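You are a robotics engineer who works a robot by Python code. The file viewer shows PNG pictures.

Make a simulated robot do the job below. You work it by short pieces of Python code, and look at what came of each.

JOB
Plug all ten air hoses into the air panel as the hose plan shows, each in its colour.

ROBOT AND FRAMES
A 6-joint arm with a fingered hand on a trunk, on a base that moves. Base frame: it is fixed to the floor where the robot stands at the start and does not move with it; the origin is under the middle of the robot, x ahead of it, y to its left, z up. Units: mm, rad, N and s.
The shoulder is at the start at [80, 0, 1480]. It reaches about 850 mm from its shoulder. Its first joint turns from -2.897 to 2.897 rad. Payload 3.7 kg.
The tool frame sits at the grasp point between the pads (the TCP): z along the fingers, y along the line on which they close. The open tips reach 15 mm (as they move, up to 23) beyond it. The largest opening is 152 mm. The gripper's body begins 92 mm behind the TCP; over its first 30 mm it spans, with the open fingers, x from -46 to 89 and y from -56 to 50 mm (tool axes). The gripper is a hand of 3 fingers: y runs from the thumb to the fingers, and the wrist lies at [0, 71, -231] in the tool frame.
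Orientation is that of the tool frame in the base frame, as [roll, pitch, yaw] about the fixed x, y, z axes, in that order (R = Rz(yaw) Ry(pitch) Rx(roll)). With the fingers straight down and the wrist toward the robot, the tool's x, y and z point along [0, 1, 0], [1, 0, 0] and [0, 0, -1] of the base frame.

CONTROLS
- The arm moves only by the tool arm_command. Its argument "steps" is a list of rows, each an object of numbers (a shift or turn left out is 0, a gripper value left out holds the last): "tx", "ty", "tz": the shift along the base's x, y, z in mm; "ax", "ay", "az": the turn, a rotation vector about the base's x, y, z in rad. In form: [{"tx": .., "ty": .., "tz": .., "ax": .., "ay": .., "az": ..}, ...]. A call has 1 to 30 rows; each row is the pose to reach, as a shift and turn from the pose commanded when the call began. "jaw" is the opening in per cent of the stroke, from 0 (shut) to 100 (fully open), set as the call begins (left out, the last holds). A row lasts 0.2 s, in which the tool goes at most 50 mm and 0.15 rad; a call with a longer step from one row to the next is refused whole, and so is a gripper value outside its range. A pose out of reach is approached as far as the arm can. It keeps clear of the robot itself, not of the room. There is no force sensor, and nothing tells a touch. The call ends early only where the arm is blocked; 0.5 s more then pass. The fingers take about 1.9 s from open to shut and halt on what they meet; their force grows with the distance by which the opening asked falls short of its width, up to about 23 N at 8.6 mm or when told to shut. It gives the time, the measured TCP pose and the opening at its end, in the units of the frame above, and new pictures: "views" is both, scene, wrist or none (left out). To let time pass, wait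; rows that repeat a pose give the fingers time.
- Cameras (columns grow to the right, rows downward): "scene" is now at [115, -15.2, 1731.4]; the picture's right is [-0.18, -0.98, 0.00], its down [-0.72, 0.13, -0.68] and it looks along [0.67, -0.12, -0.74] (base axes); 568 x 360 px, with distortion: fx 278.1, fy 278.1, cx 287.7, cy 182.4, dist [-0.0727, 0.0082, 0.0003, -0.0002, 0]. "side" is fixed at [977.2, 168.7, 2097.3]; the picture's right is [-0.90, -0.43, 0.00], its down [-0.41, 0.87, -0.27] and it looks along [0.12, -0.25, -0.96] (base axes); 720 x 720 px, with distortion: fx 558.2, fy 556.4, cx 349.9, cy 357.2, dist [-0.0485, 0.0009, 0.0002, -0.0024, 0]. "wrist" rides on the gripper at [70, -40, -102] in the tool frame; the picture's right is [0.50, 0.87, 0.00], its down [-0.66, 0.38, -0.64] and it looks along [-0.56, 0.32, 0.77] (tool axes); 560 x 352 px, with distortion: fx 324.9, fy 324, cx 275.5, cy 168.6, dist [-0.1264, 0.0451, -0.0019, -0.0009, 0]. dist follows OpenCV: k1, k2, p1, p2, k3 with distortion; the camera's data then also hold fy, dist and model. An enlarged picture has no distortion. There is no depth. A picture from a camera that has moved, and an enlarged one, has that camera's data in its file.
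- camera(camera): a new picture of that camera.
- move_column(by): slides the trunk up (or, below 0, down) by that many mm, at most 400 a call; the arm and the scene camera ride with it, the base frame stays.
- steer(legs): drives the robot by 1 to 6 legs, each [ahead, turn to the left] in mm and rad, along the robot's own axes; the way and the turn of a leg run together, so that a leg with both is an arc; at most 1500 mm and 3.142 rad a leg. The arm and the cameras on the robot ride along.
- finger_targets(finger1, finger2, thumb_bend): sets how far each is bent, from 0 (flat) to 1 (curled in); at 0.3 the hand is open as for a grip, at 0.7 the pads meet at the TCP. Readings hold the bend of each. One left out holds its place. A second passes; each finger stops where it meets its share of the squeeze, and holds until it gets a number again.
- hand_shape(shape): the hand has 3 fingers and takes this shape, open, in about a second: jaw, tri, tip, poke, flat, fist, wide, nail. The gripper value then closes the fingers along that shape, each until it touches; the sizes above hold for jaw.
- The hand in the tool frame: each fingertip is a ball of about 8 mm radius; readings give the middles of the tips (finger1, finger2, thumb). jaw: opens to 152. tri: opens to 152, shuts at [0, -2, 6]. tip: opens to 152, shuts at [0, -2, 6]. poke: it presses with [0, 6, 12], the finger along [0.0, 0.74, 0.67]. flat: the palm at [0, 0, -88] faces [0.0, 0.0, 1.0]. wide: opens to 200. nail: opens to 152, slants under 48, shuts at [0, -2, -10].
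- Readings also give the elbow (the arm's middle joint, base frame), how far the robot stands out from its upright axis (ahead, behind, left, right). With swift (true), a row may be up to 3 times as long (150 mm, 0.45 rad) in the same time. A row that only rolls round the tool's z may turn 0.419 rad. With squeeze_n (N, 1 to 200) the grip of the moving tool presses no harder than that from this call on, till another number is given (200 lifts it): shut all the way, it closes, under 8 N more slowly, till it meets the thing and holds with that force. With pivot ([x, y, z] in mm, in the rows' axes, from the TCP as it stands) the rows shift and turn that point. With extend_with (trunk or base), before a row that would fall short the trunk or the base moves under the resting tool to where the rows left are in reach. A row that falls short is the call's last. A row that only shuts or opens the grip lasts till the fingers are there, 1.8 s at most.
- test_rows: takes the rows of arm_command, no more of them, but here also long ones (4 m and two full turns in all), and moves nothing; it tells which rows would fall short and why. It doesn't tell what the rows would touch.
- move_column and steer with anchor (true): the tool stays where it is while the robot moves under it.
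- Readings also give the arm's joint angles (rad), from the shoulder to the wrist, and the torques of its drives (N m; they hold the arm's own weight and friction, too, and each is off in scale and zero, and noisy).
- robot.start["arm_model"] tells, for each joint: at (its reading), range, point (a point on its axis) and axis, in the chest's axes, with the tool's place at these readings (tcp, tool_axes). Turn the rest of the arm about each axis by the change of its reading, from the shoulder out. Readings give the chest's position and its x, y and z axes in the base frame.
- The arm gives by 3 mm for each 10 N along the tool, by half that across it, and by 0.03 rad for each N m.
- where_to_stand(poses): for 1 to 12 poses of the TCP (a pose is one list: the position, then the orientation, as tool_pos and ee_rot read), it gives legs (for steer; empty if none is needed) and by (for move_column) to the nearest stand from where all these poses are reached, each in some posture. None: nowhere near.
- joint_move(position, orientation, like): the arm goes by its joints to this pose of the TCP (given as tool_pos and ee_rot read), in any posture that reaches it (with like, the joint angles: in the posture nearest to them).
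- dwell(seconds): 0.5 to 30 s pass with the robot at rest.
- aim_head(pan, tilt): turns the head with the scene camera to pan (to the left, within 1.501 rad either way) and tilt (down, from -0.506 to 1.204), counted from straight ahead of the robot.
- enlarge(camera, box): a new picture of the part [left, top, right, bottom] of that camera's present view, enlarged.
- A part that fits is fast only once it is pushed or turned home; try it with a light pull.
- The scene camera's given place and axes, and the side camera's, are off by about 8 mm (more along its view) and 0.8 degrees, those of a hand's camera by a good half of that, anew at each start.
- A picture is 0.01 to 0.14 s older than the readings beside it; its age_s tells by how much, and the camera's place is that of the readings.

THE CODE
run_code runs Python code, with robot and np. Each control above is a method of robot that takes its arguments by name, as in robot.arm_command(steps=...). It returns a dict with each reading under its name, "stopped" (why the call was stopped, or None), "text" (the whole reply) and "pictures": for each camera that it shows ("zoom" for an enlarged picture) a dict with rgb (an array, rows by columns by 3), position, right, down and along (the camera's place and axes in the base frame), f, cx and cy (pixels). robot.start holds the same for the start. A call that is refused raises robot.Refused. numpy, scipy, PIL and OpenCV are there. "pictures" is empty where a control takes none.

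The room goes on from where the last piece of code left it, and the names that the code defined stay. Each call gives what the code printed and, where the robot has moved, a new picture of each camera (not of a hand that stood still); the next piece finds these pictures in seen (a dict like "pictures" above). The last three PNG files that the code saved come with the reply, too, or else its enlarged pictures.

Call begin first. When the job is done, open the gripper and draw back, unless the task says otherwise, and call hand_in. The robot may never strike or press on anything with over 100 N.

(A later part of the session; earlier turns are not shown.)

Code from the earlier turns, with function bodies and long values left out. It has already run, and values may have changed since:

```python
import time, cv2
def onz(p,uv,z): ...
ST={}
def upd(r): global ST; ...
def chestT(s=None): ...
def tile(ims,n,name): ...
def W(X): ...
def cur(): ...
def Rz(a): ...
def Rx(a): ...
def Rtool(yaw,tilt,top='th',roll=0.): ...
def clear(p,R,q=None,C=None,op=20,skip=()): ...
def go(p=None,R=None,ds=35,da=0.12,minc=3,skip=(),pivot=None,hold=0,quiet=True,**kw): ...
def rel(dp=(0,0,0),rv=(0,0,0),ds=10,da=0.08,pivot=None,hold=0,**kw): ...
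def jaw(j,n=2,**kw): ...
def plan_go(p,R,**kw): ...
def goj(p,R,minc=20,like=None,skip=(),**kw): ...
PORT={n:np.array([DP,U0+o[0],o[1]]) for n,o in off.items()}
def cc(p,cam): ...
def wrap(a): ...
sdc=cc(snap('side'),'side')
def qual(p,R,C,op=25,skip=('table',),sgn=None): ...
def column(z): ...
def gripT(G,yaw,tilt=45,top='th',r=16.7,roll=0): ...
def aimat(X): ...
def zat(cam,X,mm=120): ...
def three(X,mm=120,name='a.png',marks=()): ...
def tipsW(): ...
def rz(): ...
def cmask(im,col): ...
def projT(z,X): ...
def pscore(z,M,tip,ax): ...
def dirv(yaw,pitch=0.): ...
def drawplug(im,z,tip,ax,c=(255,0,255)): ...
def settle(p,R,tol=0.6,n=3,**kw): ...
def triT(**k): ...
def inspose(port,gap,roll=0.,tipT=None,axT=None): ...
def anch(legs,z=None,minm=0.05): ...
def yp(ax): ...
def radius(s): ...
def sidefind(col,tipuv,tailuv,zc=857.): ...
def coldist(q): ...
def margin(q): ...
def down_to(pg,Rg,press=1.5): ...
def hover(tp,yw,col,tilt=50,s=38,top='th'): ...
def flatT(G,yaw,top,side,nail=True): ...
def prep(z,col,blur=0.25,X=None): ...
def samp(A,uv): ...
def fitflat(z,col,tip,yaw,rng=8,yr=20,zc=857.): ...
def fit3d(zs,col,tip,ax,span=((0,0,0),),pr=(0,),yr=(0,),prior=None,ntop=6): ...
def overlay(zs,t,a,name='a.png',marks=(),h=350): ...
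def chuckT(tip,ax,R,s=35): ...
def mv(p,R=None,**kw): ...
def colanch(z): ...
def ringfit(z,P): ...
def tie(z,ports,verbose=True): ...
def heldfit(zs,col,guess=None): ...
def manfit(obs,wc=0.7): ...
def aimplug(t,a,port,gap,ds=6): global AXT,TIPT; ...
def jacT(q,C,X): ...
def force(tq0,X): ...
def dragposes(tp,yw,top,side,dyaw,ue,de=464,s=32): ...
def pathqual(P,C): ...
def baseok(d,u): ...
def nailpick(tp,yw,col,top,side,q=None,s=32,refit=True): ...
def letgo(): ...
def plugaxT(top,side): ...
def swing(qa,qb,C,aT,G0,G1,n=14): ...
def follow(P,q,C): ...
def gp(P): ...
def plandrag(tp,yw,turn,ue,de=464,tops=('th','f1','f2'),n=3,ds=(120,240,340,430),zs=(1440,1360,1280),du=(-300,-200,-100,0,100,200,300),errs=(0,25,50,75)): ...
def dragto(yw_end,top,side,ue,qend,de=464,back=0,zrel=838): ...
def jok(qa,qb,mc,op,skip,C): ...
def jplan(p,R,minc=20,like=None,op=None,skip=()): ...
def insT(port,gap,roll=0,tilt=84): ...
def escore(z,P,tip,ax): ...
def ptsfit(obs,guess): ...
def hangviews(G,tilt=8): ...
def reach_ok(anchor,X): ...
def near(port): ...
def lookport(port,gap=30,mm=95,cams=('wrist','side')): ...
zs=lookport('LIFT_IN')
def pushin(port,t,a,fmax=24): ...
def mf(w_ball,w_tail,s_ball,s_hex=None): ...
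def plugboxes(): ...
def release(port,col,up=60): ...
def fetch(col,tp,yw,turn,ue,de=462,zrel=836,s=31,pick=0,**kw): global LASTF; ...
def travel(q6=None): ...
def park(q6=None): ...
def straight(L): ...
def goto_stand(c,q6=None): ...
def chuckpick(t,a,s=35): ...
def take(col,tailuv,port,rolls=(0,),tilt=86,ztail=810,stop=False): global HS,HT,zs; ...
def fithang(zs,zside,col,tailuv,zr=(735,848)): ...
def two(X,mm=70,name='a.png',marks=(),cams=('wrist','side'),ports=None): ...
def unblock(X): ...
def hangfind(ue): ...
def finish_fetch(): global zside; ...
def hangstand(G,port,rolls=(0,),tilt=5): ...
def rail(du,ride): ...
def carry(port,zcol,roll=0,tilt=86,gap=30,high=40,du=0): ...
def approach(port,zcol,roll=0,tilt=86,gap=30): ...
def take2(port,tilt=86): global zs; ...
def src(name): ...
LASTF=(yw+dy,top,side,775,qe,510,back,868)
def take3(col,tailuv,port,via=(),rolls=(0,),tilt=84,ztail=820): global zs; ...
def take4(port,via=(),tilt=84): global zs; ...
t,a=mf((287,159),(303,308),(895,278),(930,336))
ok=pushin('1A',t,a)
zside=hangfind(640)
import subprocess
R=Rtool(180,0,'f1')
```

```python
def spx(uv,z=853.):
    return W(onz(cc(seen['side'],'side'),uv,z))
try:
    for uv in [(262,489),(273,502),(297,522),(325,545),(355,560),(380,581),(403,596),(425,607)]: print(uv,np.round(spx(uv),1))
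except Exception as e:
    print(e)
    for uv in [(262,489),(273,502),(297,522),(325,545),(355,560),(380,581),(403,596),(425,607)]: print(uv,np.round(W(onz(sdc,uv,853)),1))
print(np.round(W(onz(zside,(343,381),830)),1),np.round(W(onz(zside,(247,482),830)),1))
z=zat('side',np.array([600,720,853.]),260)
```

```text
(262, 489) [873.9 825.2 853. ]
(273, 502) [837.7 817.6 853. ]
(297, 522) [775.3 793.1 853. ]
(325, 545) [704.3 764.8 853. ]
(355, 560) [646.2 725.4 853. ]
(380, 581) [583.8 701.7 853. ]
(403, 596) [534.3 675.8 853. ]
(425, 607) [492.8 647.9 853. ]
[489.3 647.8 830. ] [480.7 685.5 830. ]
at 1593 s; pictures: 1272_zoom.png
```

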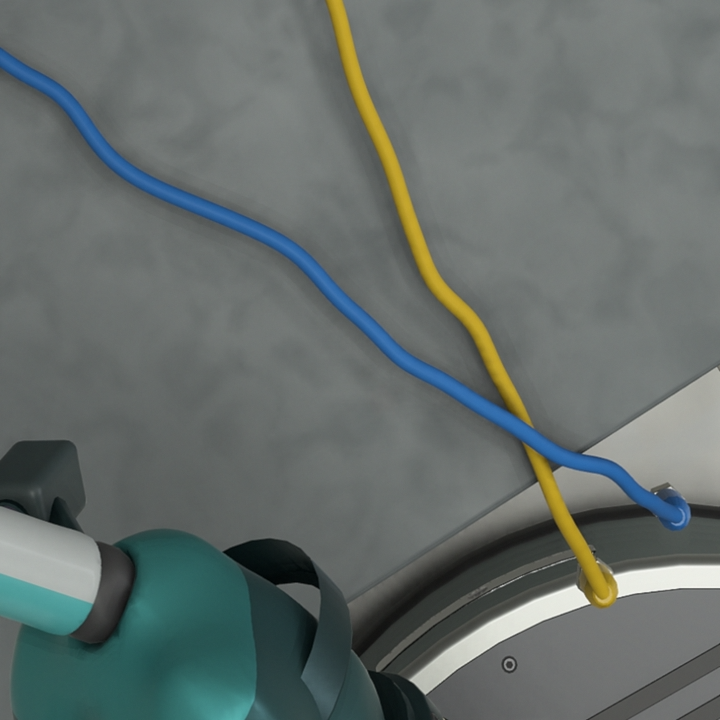

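```python
code='''
def tipc():
    T=((tipsW()-cur()[0])@cur()[1])[:,:2]
    A=2*(T[1:]-T[0]);b=(T[1:]**2).sum(1)-(T[0]**2).sum();c=np.linalg.solve(A,b)
    return c,np.linalg.norm(T[0]-c)
def chuckpick(t,a,s=35,op=26,early=False,bias=-0.8):
    yaw=180+np.clip(wrap(np.arctan2(a[1],a[0])-np.pi)*180/np.pi*0.5,-18,18)*(np.hypot(a[0],a[1])>0.35)
    ay=Rz(np.radians(180-yaw))@a
    want=np.clip(np.degrees(np.arctan2(-ay[0],-ay[2])),-5,30);side=np.clip(np.degrees(np.arcsin(ay[1])),-15,15);best=None
    for tilt in np.arange(want,-9,-3.):
        R=Rz(np.radians(yaw-180))@Rx(np.radians(side))@Rtool(180,tilt,'f1');p,_=chuckT(t,a,R,s);p=p-R[:,1]*bias
        if clear(p,R,op=38)[0]>=5 and min(qual(p+dp,R,chestT())[0] for dp in ([0,0,0],[-22,0,25],[0,0,45]))>0.04:best=(p,R);break
    if best is None:raise RuntimeError('no chuck pose')
    p,R=best;print('tilt',round(tilt),'misalign',round(np.degrees(np.arccos(a@R[:,2]))))
    fw=dirv(yaw);k=22 if a[2]<-0.8 else 12
    if early:jaw(op,n=2)
    go(p+fw*k+[0,0,28],R,ds=12,minc=0);jaw(op,n=2);go(p+fw*k*0.35+[0,0,11],R,ds=6,minc=0);go(p,R,ds=4,minc=-2,hold=1)
    w1=zat('wrist',t-a*25,120)
    for i in range(4):
        jaw(0,n=5,squeeze_n=200);c,r=tipc();print(' grip',rz(),np.round(c,1),round(r,1))
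        if not 9.5<r<15:break
        if (-2.2<c[1]<1.1 and abs(c[0])<1.8) or i==3:break
        jaw(17,n=3);rel(cur()[1]@np.r_[np.clip((c-[0,-0.5])*1.3,-4,4),0],ds=4,hold=1)
    if not 9.5<r<15:return False
    rel([0,0,40],ds=10);w3=zat('wrist',tipsW().mean(0),120);print(rz(),ST['opening'])
    tile([cv2.resize(w['rgb'],None,fx=.6,fy=.6,interpolation=cv2.INTER_AREA) for w in (w1,w3)],2,'b.png');rr=[x[0] for x in rz()]
    return 9.5<np.mean(rr)<15
'''
open('lib25.py','w').write(code);exec(code)
take('blue',(343,381),'1A',tilt=82,ztail=830,stop=True)
if sum(fit3d.last)>0.75: print(chuckpick(*HT[:2],op=23,early=True))
```

```text
(0.38, 0.45, (125, 759, -3, 1440), 1240, 0, 0)
hang tip [474.3 642.  711.7] dir [-128.6  -84.3] [0.57 0.5  0.24]
check the fit
tilt 1 misalign 3
 grip [[11.6, 6.4], [11.4, 6.8], [9.9, 5.5]] [0.1 1.1] 11.0
[[10.5, 6.4], [11.4, 6.8], [9.9, 5.5]] 5.5
True
at 1612 s; pictures: scene, wrist, side, c.png, b.png
```

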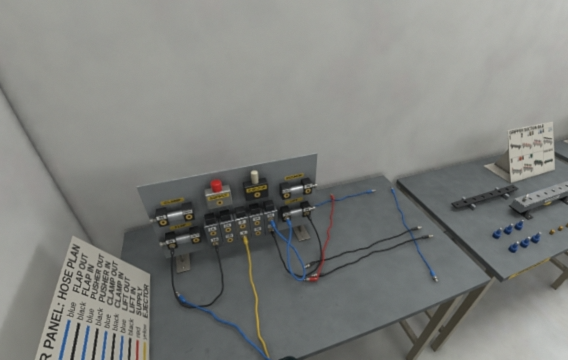

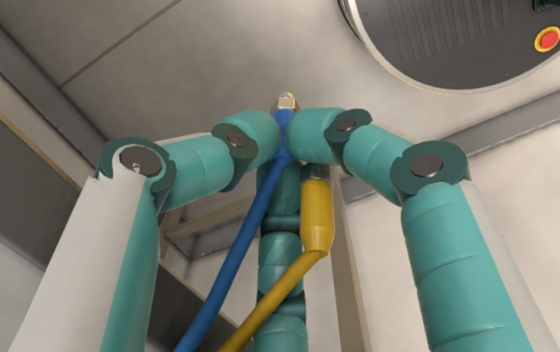

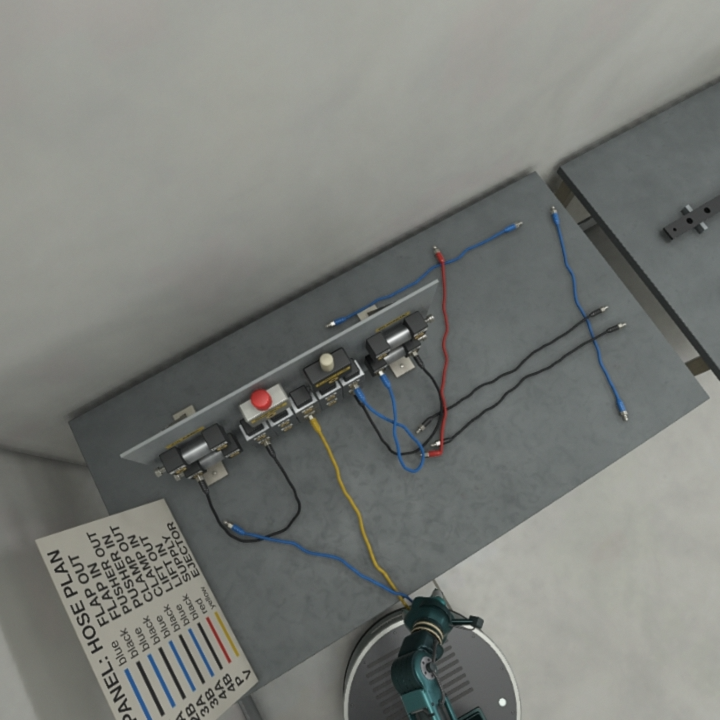

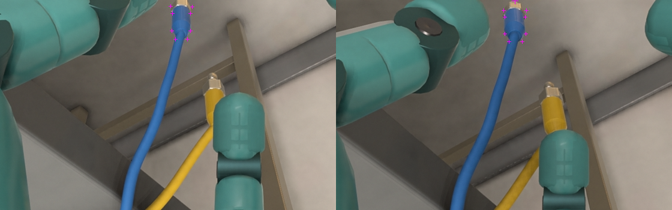

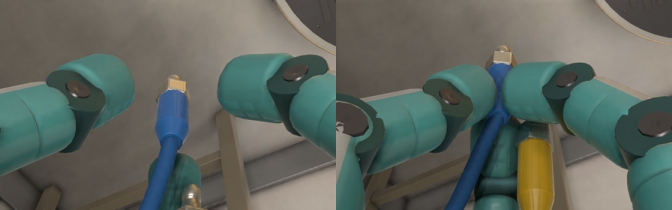

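```python
p,R=cur();print(p,plan_go(p+[-62,0,8],R))
go(p+[-62,0,8],R,ds=6);print(rz())
```

```text
[472.051 646.228 792.   ] {'ok': True, 'clear': (43.3, 'table', 24, 0), 'margin': 0.16, 'jump': np.float64(0.06), 'q': array([ 0.118, -0.33 ,  0.   ,  1.723, -0.712, -0.997, -2.013])}
[[10.5, 6.4], [11.4, 6.8], [9.9, 5.5]]
at 1615 s; pictures: scene, wrist, side
```

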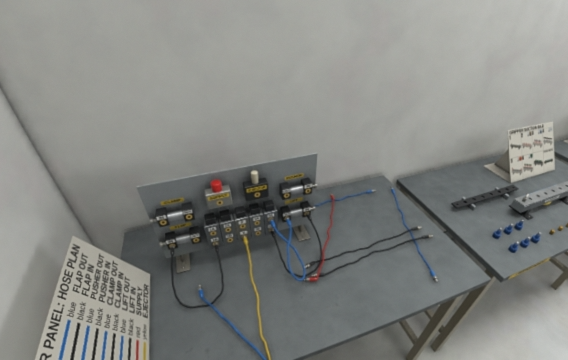

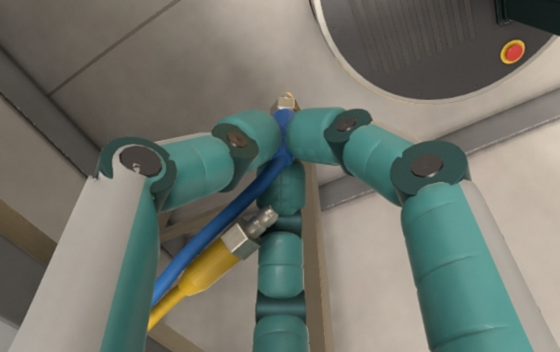

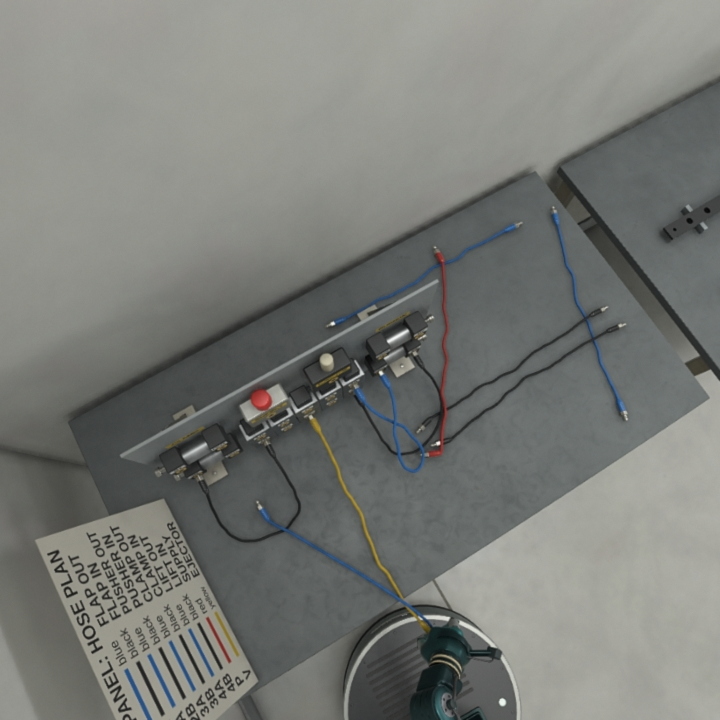

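```python
rel([0,-15,10],ds=6);straight(-45);rel([0,-10,15],ds=6,hold=3);print(cur()[0],rz())
```

```text
[365.877 623.694 826.   ] [[10.2, 5.7], [11.4, 6.8], [9.9, 5.5]]
at 1620 s; pictures: scene, wrist, side
```

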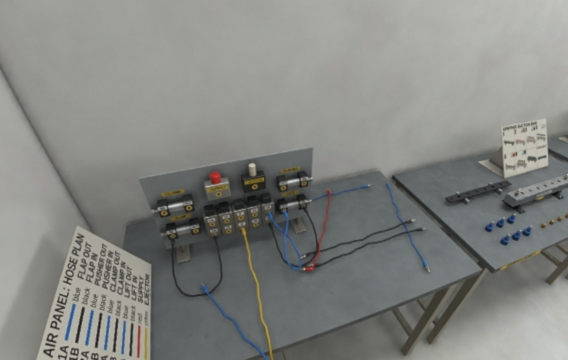

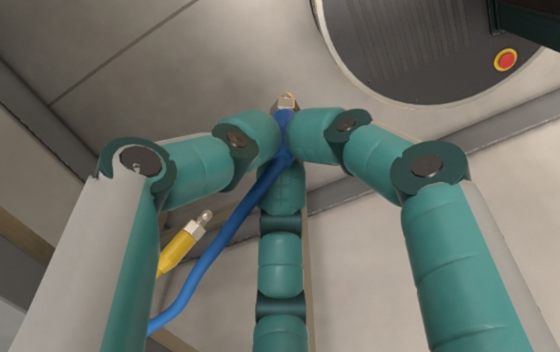

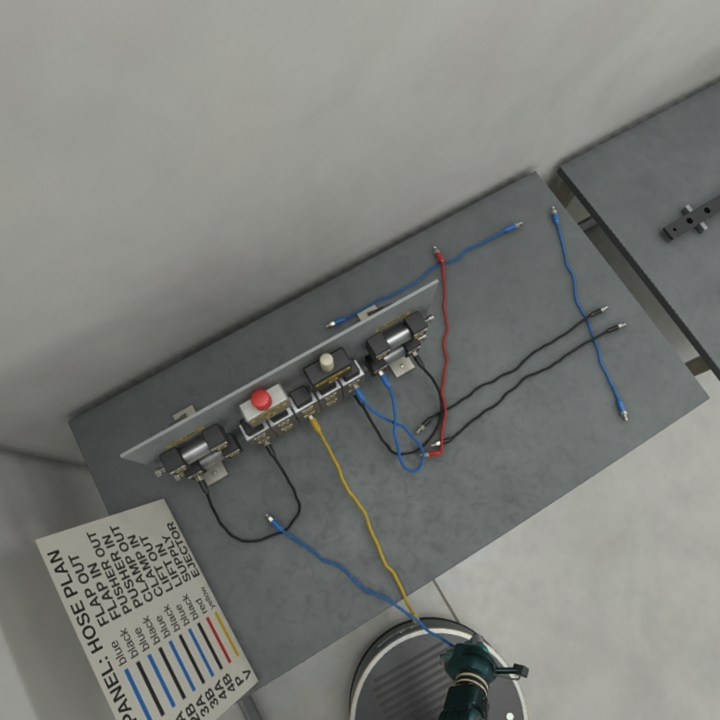

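```python
R=cur()[1];go([385,660,885],R,ds=10);straight(45);go([450,770,880],R,ds=12);go([486,775,850],R,ds=8);go([487,775,815],R,ds=6,minc=0);print(rz())
jaw(24,n=3);rel([-8,0,20],ds=8);rel([-15,0,55],ds=12);park(-1.5);zside=hangfind(775)
```

```text
[[10.2, 5.7], [11.4, 6.8], [9.9, 5.5]]
at 1641 s; pictures: scene, wrist, side, c.png
```

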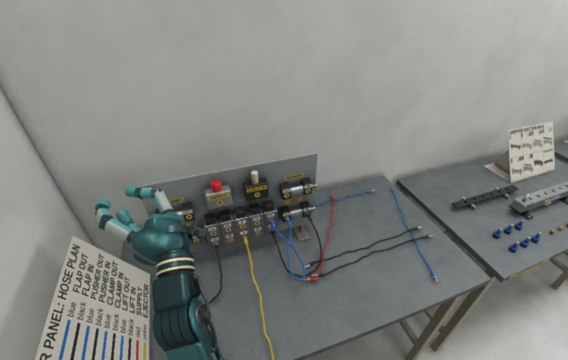

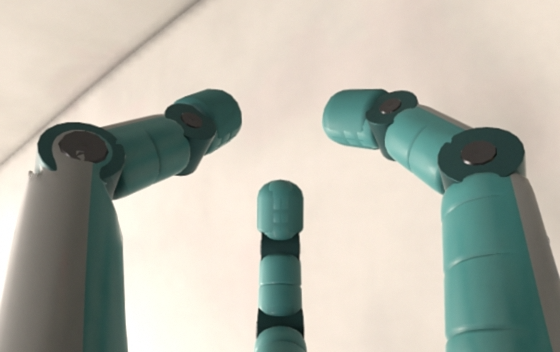

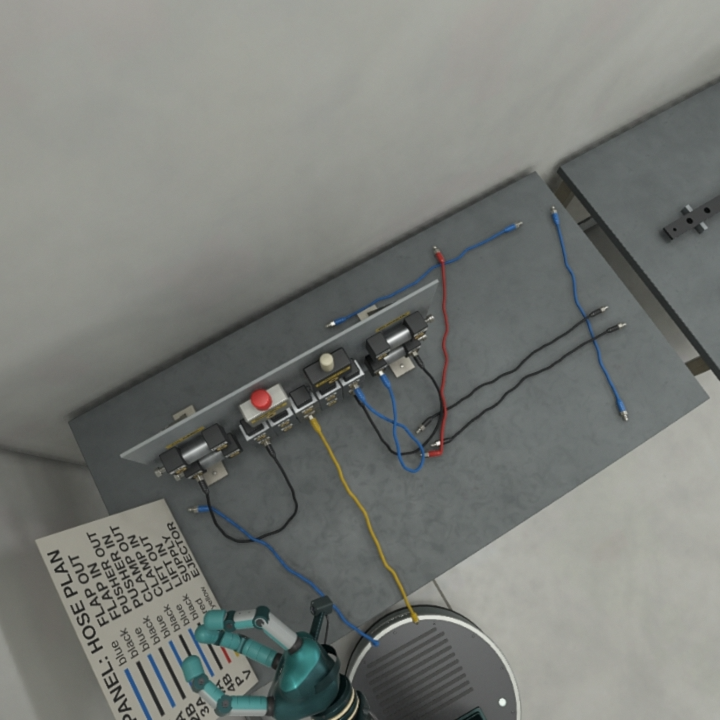

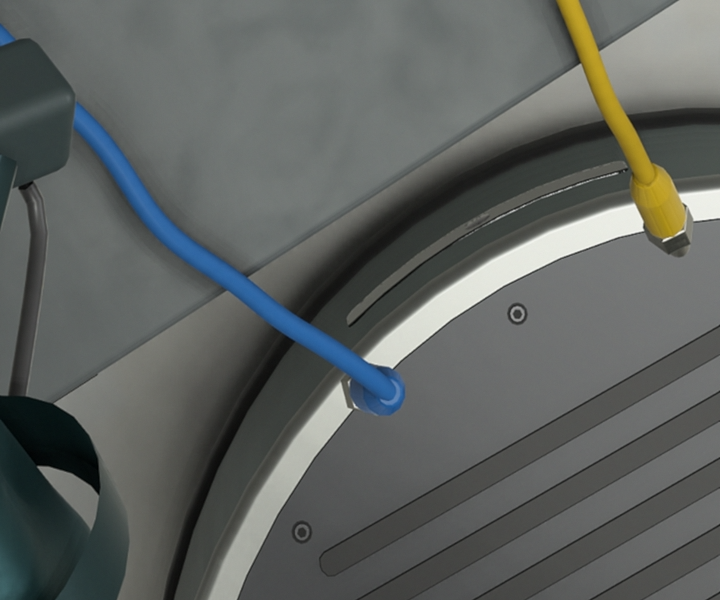

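```python
z=robot.enlarge(camera='side',box=[175,460,305,590])
```

```text
at 1641 s; pictures: 1314_zoom.png
```

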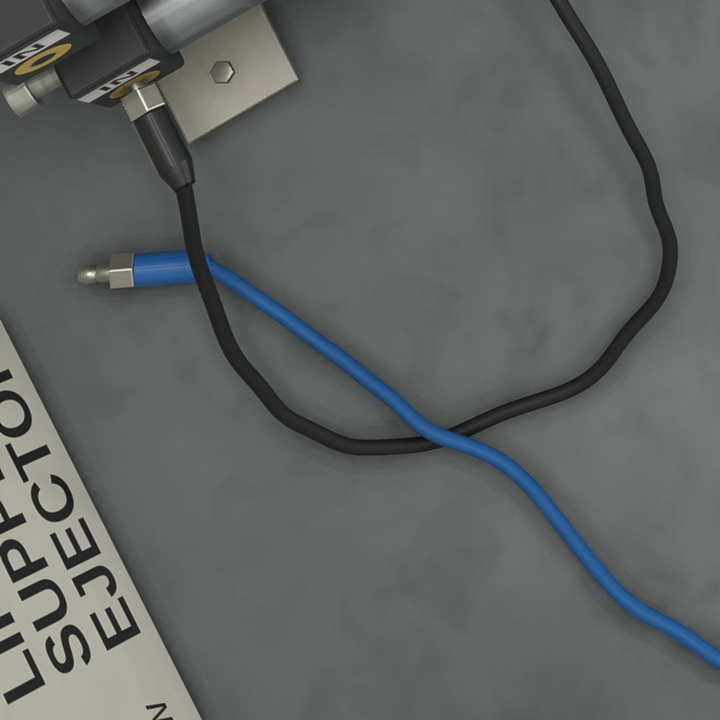

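```python
code='''
def carryb(port,back,tilt=82,high=40,zup=1050):
    global zs
    p0,R0=cur();Rv=Rtool(180,3,'f1');P=PORT[port]
    go([500,p0[1],905],Rv,ds=14,da=0.06,minc=0)
    for z in np.arange(zup,940,-25.):
        c=plan_go([530,p0[1],z],Rv)
        if c['ok'] and c['margin']>0.03:go([530,p0[1],z],Rv,ds=16);break
    straight(-back);R=Rx(np.radians(HS[5]))@Rtool(0,tilt-8,'f1')
    goj(np.array([745-back,(P[1]*2+p0[1])/3,max(P[2]+high,1130)]),R,ds=22,da=0.1)
    straight(back);go([745,P[1],max(P[2],1000)+high],R,ds=20)
    approach(port,HS[4],HS[5],tilt,30);zs=lookport(port)
'''
open('lib26.py','w').write(code);exec(code)
take('blue',(387,389),'1A',tilt=82,ztail=825,stop=True)
if sum(fit3d.last)>0.75 and HS[6]==0 and chuckpick(*HT[:2],s=34): carryb('1A',190)
```

```text
(0.17, 0.45, (124, 760, -3, 1440), 1240, 0, 0)
hang tip [472.  781.  772.6] dir [126.2 -76.8] [0.7  0.63 0.27]
check the fit
tilt 8 misalign 0
 grip [[14.7, 6.4], [7.1, 5.3], [12.0, 4.7]] [ 4.4 -1. ] 11.6
 grip [[12.5, 5.1], [10.3, 4.3], [10.8, 5.8]] [1.2 0.3] 11.2
[[12.5, 5.1], [10.3, 4.3], [10.8, 5.8]] 9.7
[[12.5, 5.1], [10.3, 4.3], [10.8, 5.8]] [ 0.066  0.531  0.     1.597  0.742 -1.244  0.564]
wrist [('1A', np.float64(1.0))] [-0.5 -0.4 -1.1]
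side [('1A', np.float64(0.81))] [-0.3  0.3 -0. ]
at 1687 s; pictures: scene, wrist, side, c.png, b.png, a.png
```

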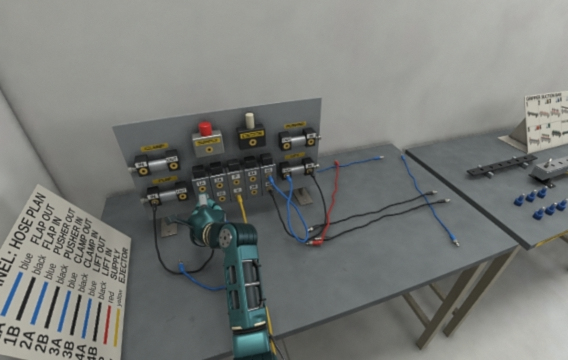

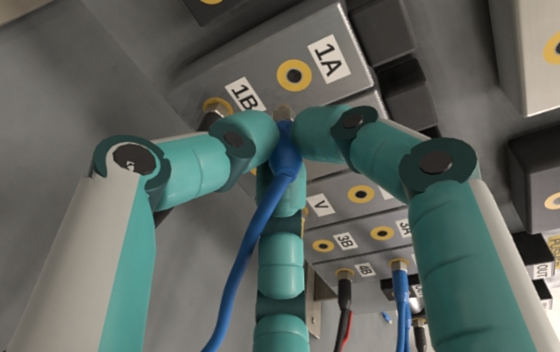

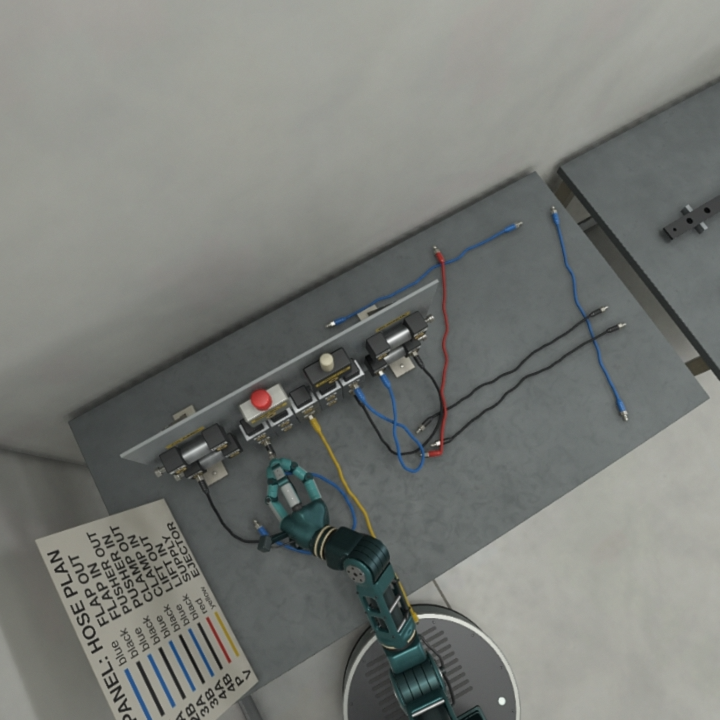

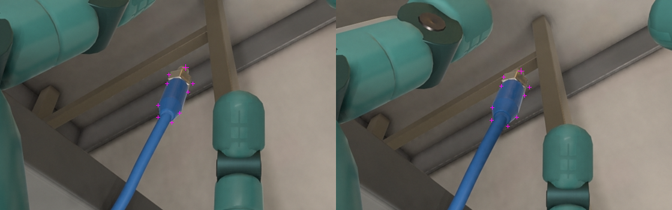

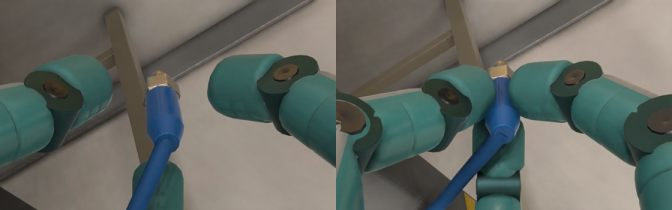

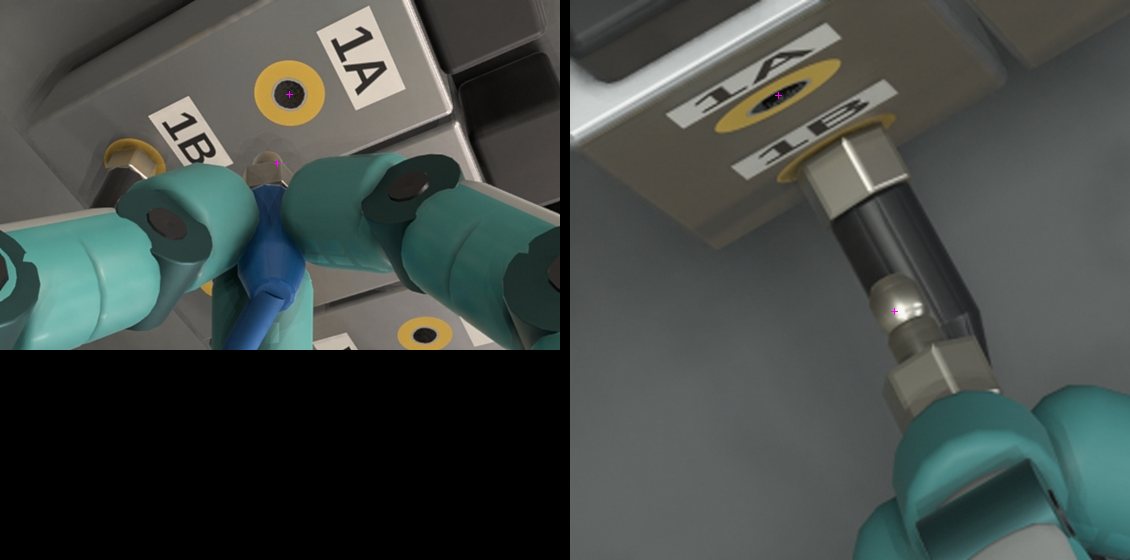

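```python
t,a=mf((267,166),(272,298),(897,303),(925,360)); ok=pushin('1A',t,a)
print(ok,rz())
if ok:
    release('1A','blue'); park(0)
```

```text
tip [ 914.8  762.4 1004.3] dir [ 0.9 -7.9] s 37.3 off [-0.1  0.9 -0.5] rel tool 1.0 res [-0.1 -0.2 -0.3 -0.4 -0.  -0.1  0.6  0.5]
push [(-3.1, -1), (0.7, 0), (3.2, 2), (3.2, 5), (6.6, 6), (7.9, 11), (8.4, 10), (9.6, 16), (10.2, 18), (15.2, 17), (15.4, 20), (15.8, 26)] lat [ 0.3 -0.1] [-0.   2.6]
pull [(14.8, 5), (14.5, -1), (14.1, -5), (12.1, -7), (12.0, -12)]
True [[13.5, 5.3], [10.3, 4.3], [10.7, 4.3]]
at 1711 s; pictures: scene, wrist, side, c.png
```

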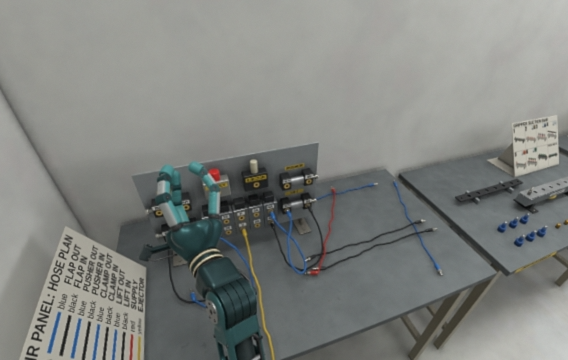

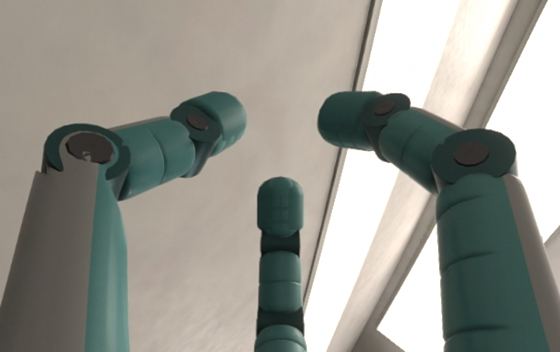

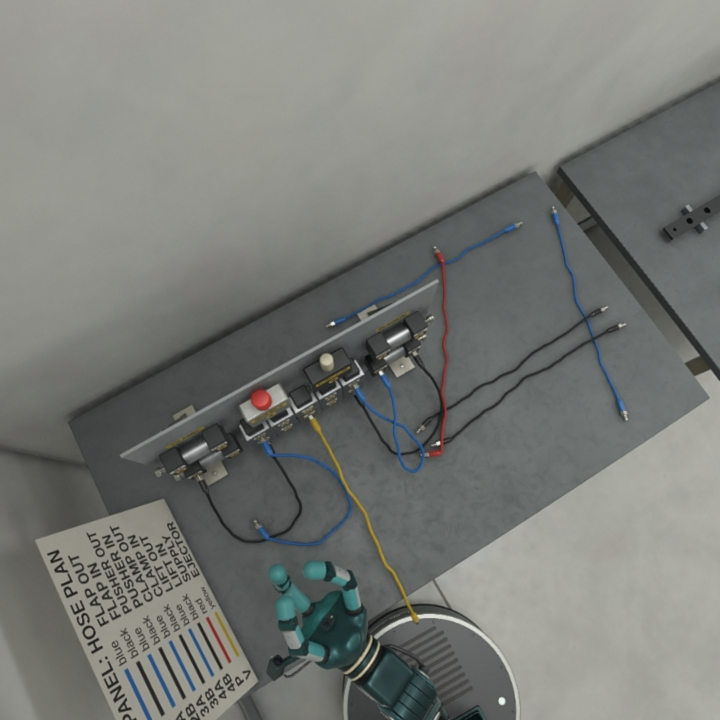

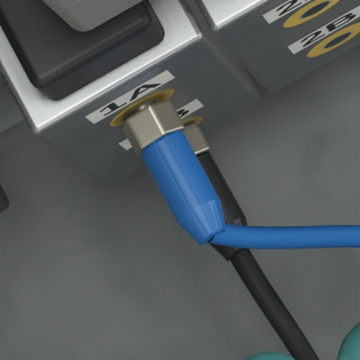

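```python
z=zat('side',np.array([745,830,853.]),230)
for uv in [(360,360),(460,360),(360,460)]: print(np.round(W(onz(z,uv,853)),1))
zb=z
```

```text
[743.8 830.2 853. ]
[727.2 801.8 853. ]
[716.6 844.9 853. ]
at 1711 s; pictures: 1380_zoom.png
```

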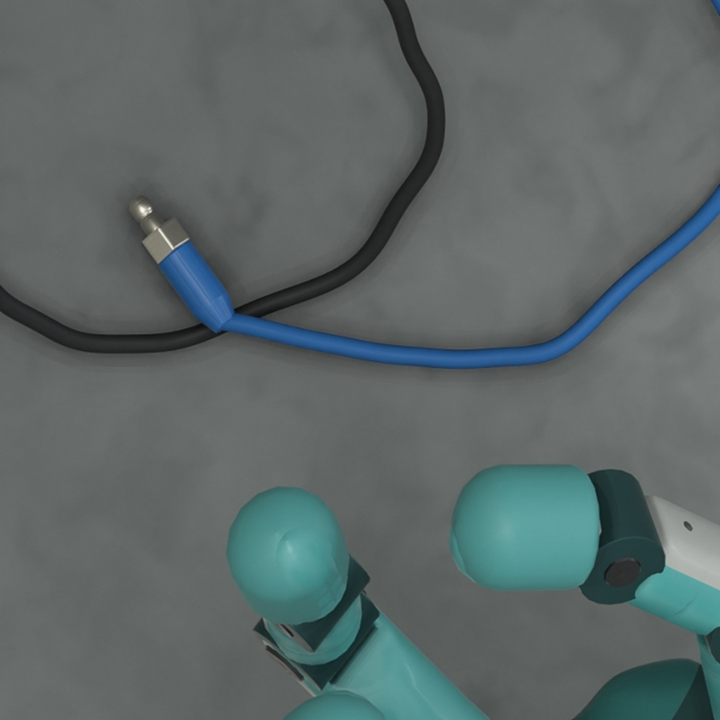

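```python
code='''
def hosefetch(X,yw,turn,ue,de,zrel=868,pick=0,look=True,**kw):
    global LASTF,zside
    X=np.array([X[0],X[1],857.]);tp=X+dirv(yw)*32
    pl=plandrag(tp,yw,turn,ue,de=de,**kw)
    _,m,top,side,dy,c,back,qs_,qe=pl[pick];LASTF=(yw+dy,top,side,ue,qe,de,back,zrel)
    goto_stand(c,float(np.clip(qs_[6],-2.2,2.2)))
    nailpick(tp,yw,'black',top,side,qs_,s=32,refit=False)
    r=np.mean([x[0] for x in rz()])
    if not 9.0<r<12.5:print('pinch doubtful',r);return False
    dragto(yw+dy,top,side,ue,qe,de=de,back=back,zrel=zrel)
    letgo();upd(robot.hand_shape(shape='jaw'));jaw(24,n=2);park(-1.5)
    if look:zside=hangfind(ue)
    return True
'''
open('lib27.py','w').write(code);exec(code)
A=W(onz(zb,(460,358),853));B_=W(onz(zb,(430,357),853))-W(onz(zb,(490,358),853));yw=np.degrees(np.arctan2(B_[1],B_[0]));print(A,yw)
hosefetch(A,yw,180-yw,778,553,errs=(0,25))
```

```text
[727.788 801.534 853.   ] 58.83465717475082
(0.1, 'f1', 1, 96, (240, 703, 0, 1440), 0)
base [ 198.  702. 1438.] -2.2
tips [858.  857.8 858.5] [[11.4, -9.3], [11.9, -9.8], [9.6, -9.9]]
Traceback (most recent call last):
  File "code139", line 18, in <module>
    hosefetch(A,yw,180-yw,778,553,errs=(0,25))
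    ~~~~~~~~~^^^^^^^^^^^^^^^^^^^^^^^^^^^^^^^^^
RuntimeError: {'ok': True, 'clear': (-6.0, 'table', 0, 31), 'margin': 0.16, 'jump': np.float64(0.08), 'q': array([-0.486, -0.337,  0.   ,  1.984, -0.274, -0.999, -2.708])}
at 1743 s; pictures: scene, wrist, side, a.png
```

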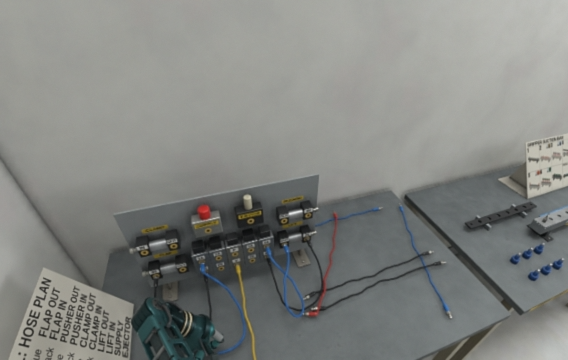

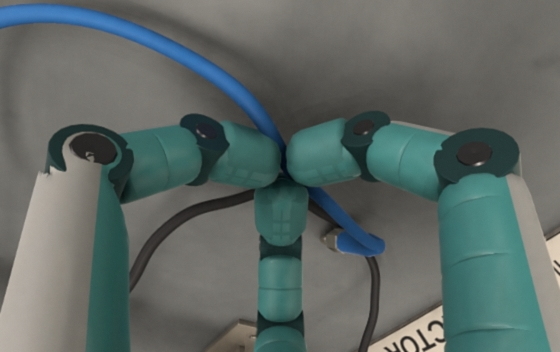

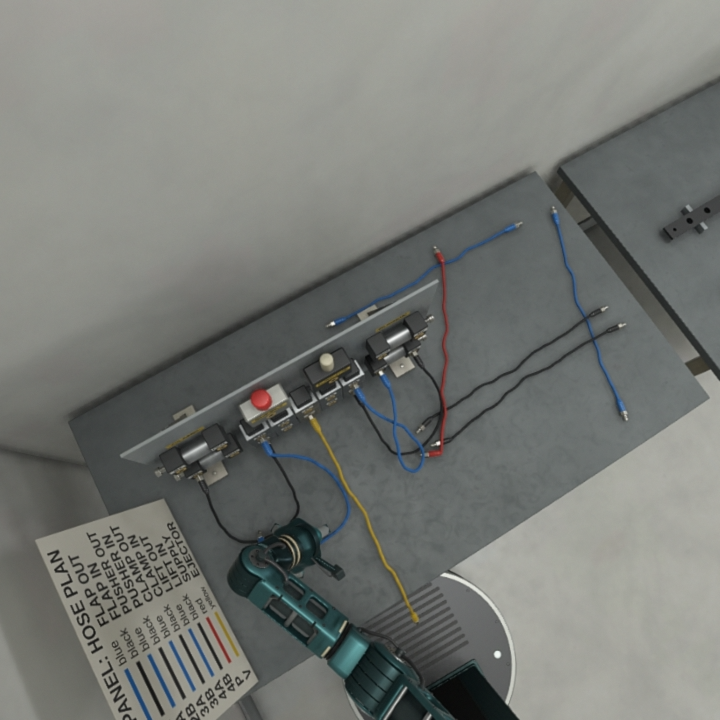

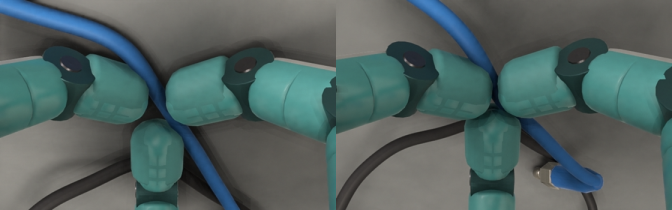

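```python
ye,top,side,ue,qe,de,back,zrel=LASTF
dragto(ye,top,side,770,qe,de=548,back=back,zrel=874)
letgo();upd(robot.hand_shape(shape='jaw'));jaw(24,n=2);park(-1.5);zside=hangfind(790)
hosefetch.__defaults__=(874,0,True)
```

```text
at edge [[11.4, -9.3], [10.3, -9.5], [9.6, -9.9]]
at 1765 s; pictures: scene, wrist, side, c.png
```

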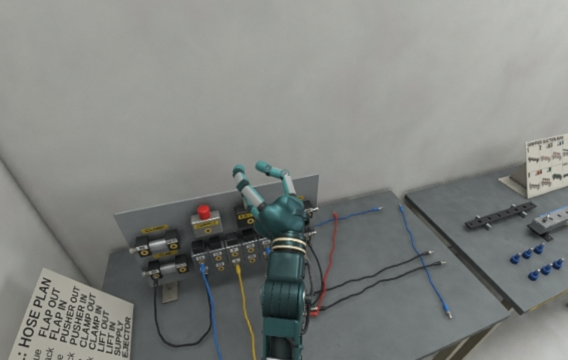

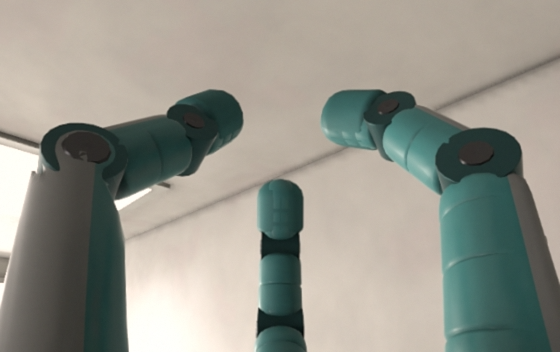

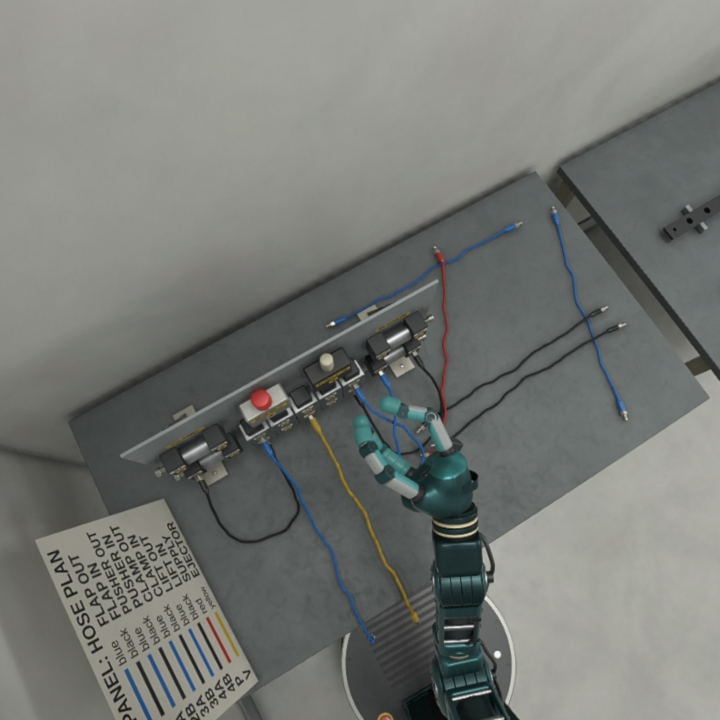

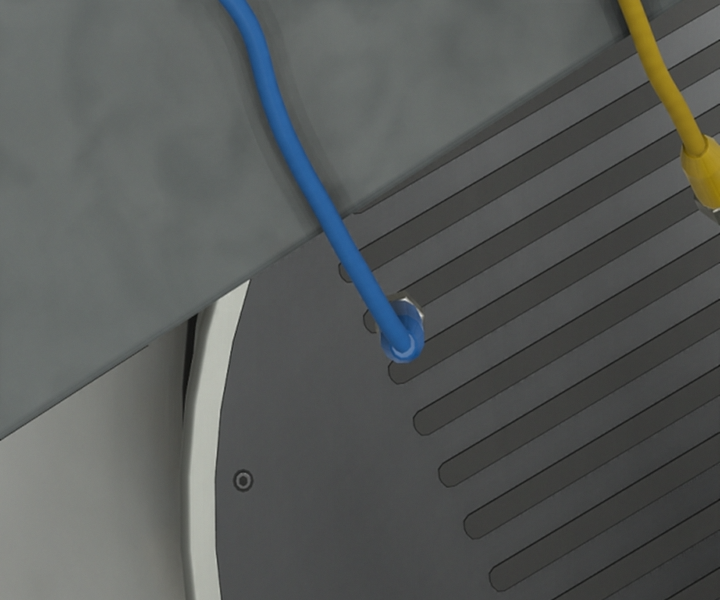

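```python
take3('blue',(403,346),'FLAP_OUT',tilt=82,ztail=828)
```

```text
(0.29, 0.45, (130, 828, 0, 1440), 1240, 0, 0)
base [ 135.  825. 1438.] -1.4
hang tip [488.6 774.6 782.1] dir [-127.3  -86.6] [0.82 0.64 0.26]
check the fit
tilt 2 misalign 0
 grip [[9.0, 5.1], [14.1, 5.4], [10.9, 4.7]] [-2.9  0.2] 11.5
 grip [[12.5, 7.5], [3.0, 6.3], [11.8, 8.0]] [ 6.8 -3.5] 10.6
 grip [[8.9, 7.1], [8.5, 7.3], [2.7, 5.1]] [0.2 5.4] 8.1
MISSED
at 1803 s; pictures: scene, wrist, side, c.png
```

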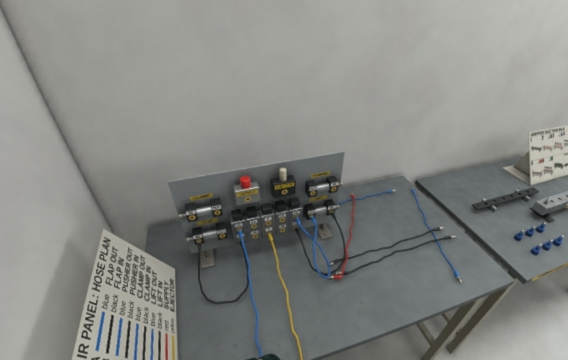

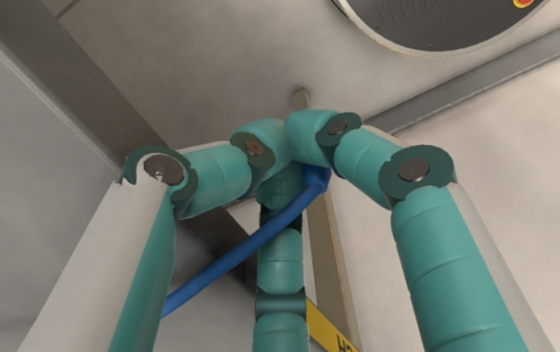

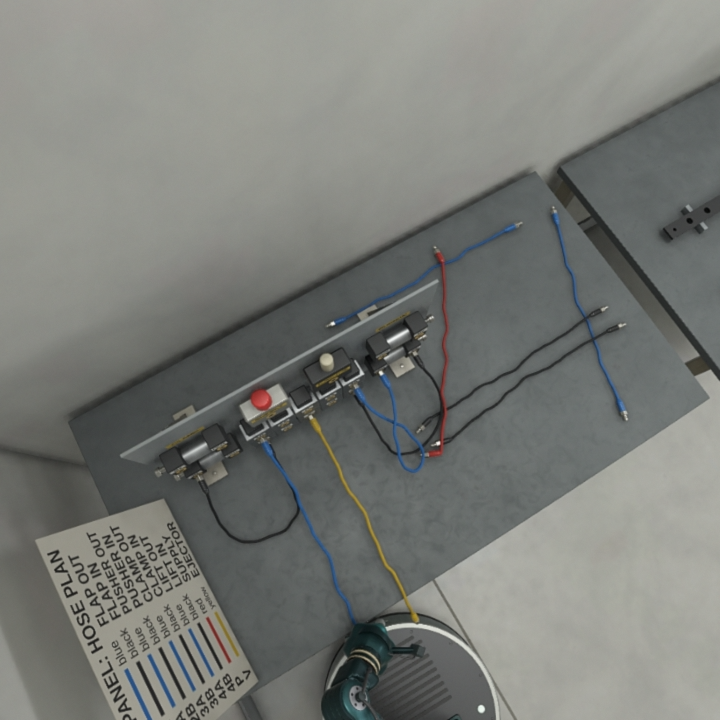

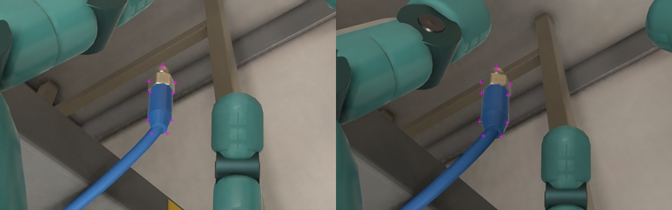

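```python
s=open('lib25.py').read().replace("jaw(17,n=3);rel(cur()[1]@np.r_[np.clip((c-[0,-0.5])*1.3,-4,4),0],ds=4,hold=1)","jaw(25,n=3);rel(cur()[1]@np.r_[np.clip((c-[0,-0.3])*0.45,-1.6,1.6),0],ds=4,hold=3)").replace("(-2.2<c[1]<1.1 and abs(c[0])<1.8)","(-2.5<c[1]<1.5 and abs(c[0])<2.2)")
open('lib28.py','w').write(s);exec(s)
jaw(30,n=3);rel([-8,0,20],ds=8);rel([-20,-10,30],ds=10)
G=HT[0]-HT[1]*35;zz=hangviews(G);t,a,sc=fit3d(zz,'blue',HT[0],HT[1]+1e-6);print(t,yp(a),sc);HT=(t,a,zz);overlay(zz,t,a,name='c.png')
```

```text
[488.336 778.157 782.047] [179.1 -87.5] [np.float64(0.16), np.float64(0.16)]
at 1810 s; pictures: scene, wrist, side, c.png
```

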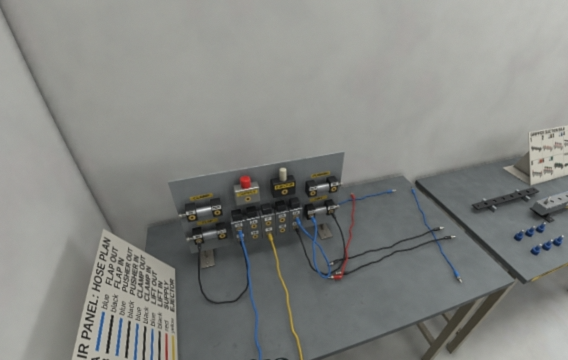

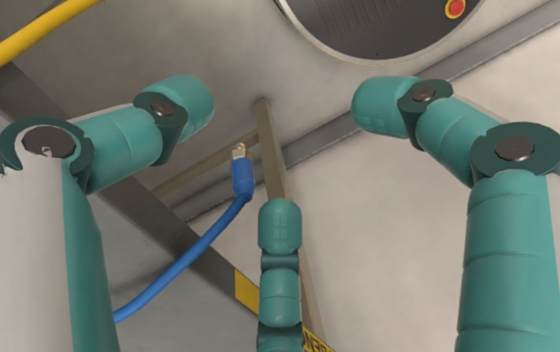

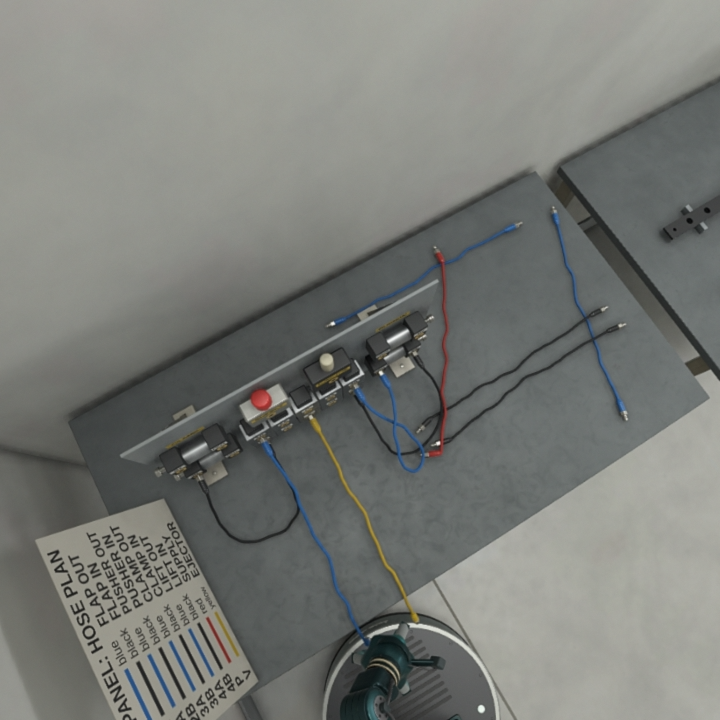

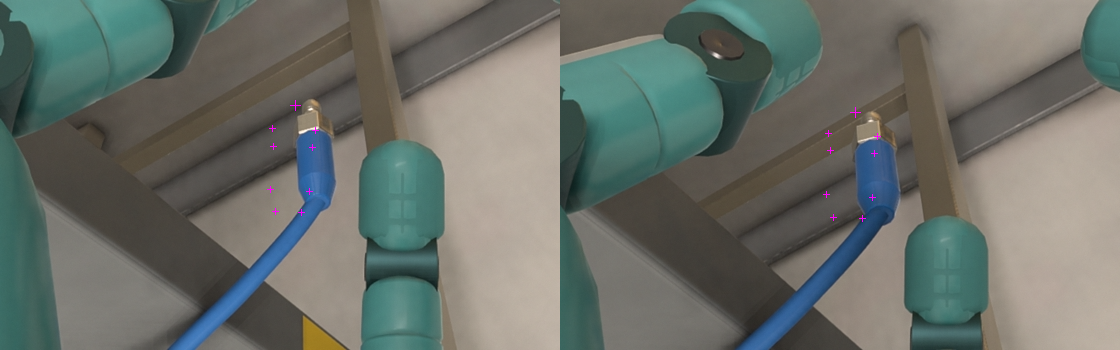

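```python
t,a=ptsfit([(zz[0],3.5,(311,107)),(zz[0],50.5,(317,204)),(zz[1],3.5,(873-560,118)),(zz[1],50.5,(881-560,214))],HT[:2])
t2,a2,sc=fit3d(zz,'blue',t,a+1e-6);print(t2,yp(a2),sc)
if sum(sc)>0.9:t,a=t2,a2
HT=(t,a,zz);take4('FLAP_OUT',(),82)
```

```text
tip [486.7 786.4 772.2] [-108.7  -84.9] [ 0.2  0.2  0.2 -0.1 -0.2 -0.2 -0.2  0.1]
[489.082 789.296 765.884] [-109.2  -82. ] [0.89, 0.75]
tilt 3 misalign 0
 grip [[17.2, 6.1], [8.4, 7.0], [15.3, 6.7]] [ 5.4 -2. ] 14.1
 grip [[15.9, 6.6], [9.9, 6.5], [14.9, 6.0]] [ 3.7 -1.6] 13.8
 grip [[8.7, 2.7], [4.6, -1.0], [17.8, 3.2]] [ 3.6 -6.7] 11.7
 grip [[9.1, 2.1], [3.4, 0.2], [18.4, 3.9]] [ 4.1 -7.3] 11.8
[[9.1, 2.1], [2.6, -0.5], [18.4, 3.9]] 21.5
[[8.8, 2.3], [1.6, 1.3], [17.2, 5.0]] [ 0.11   0.501  0.     1.609  0.752 -1.243  0.541]
wrist [('FLAP_OUT', np.float64(0.99))] [-0.6 -1.2 -0.4]
side [('FLAP_OUT', np.float64(0.87))] [-0.5  0.2 -0.1]
at 1852 s; pictures: scene, wrist, side, b.png, a.png
```

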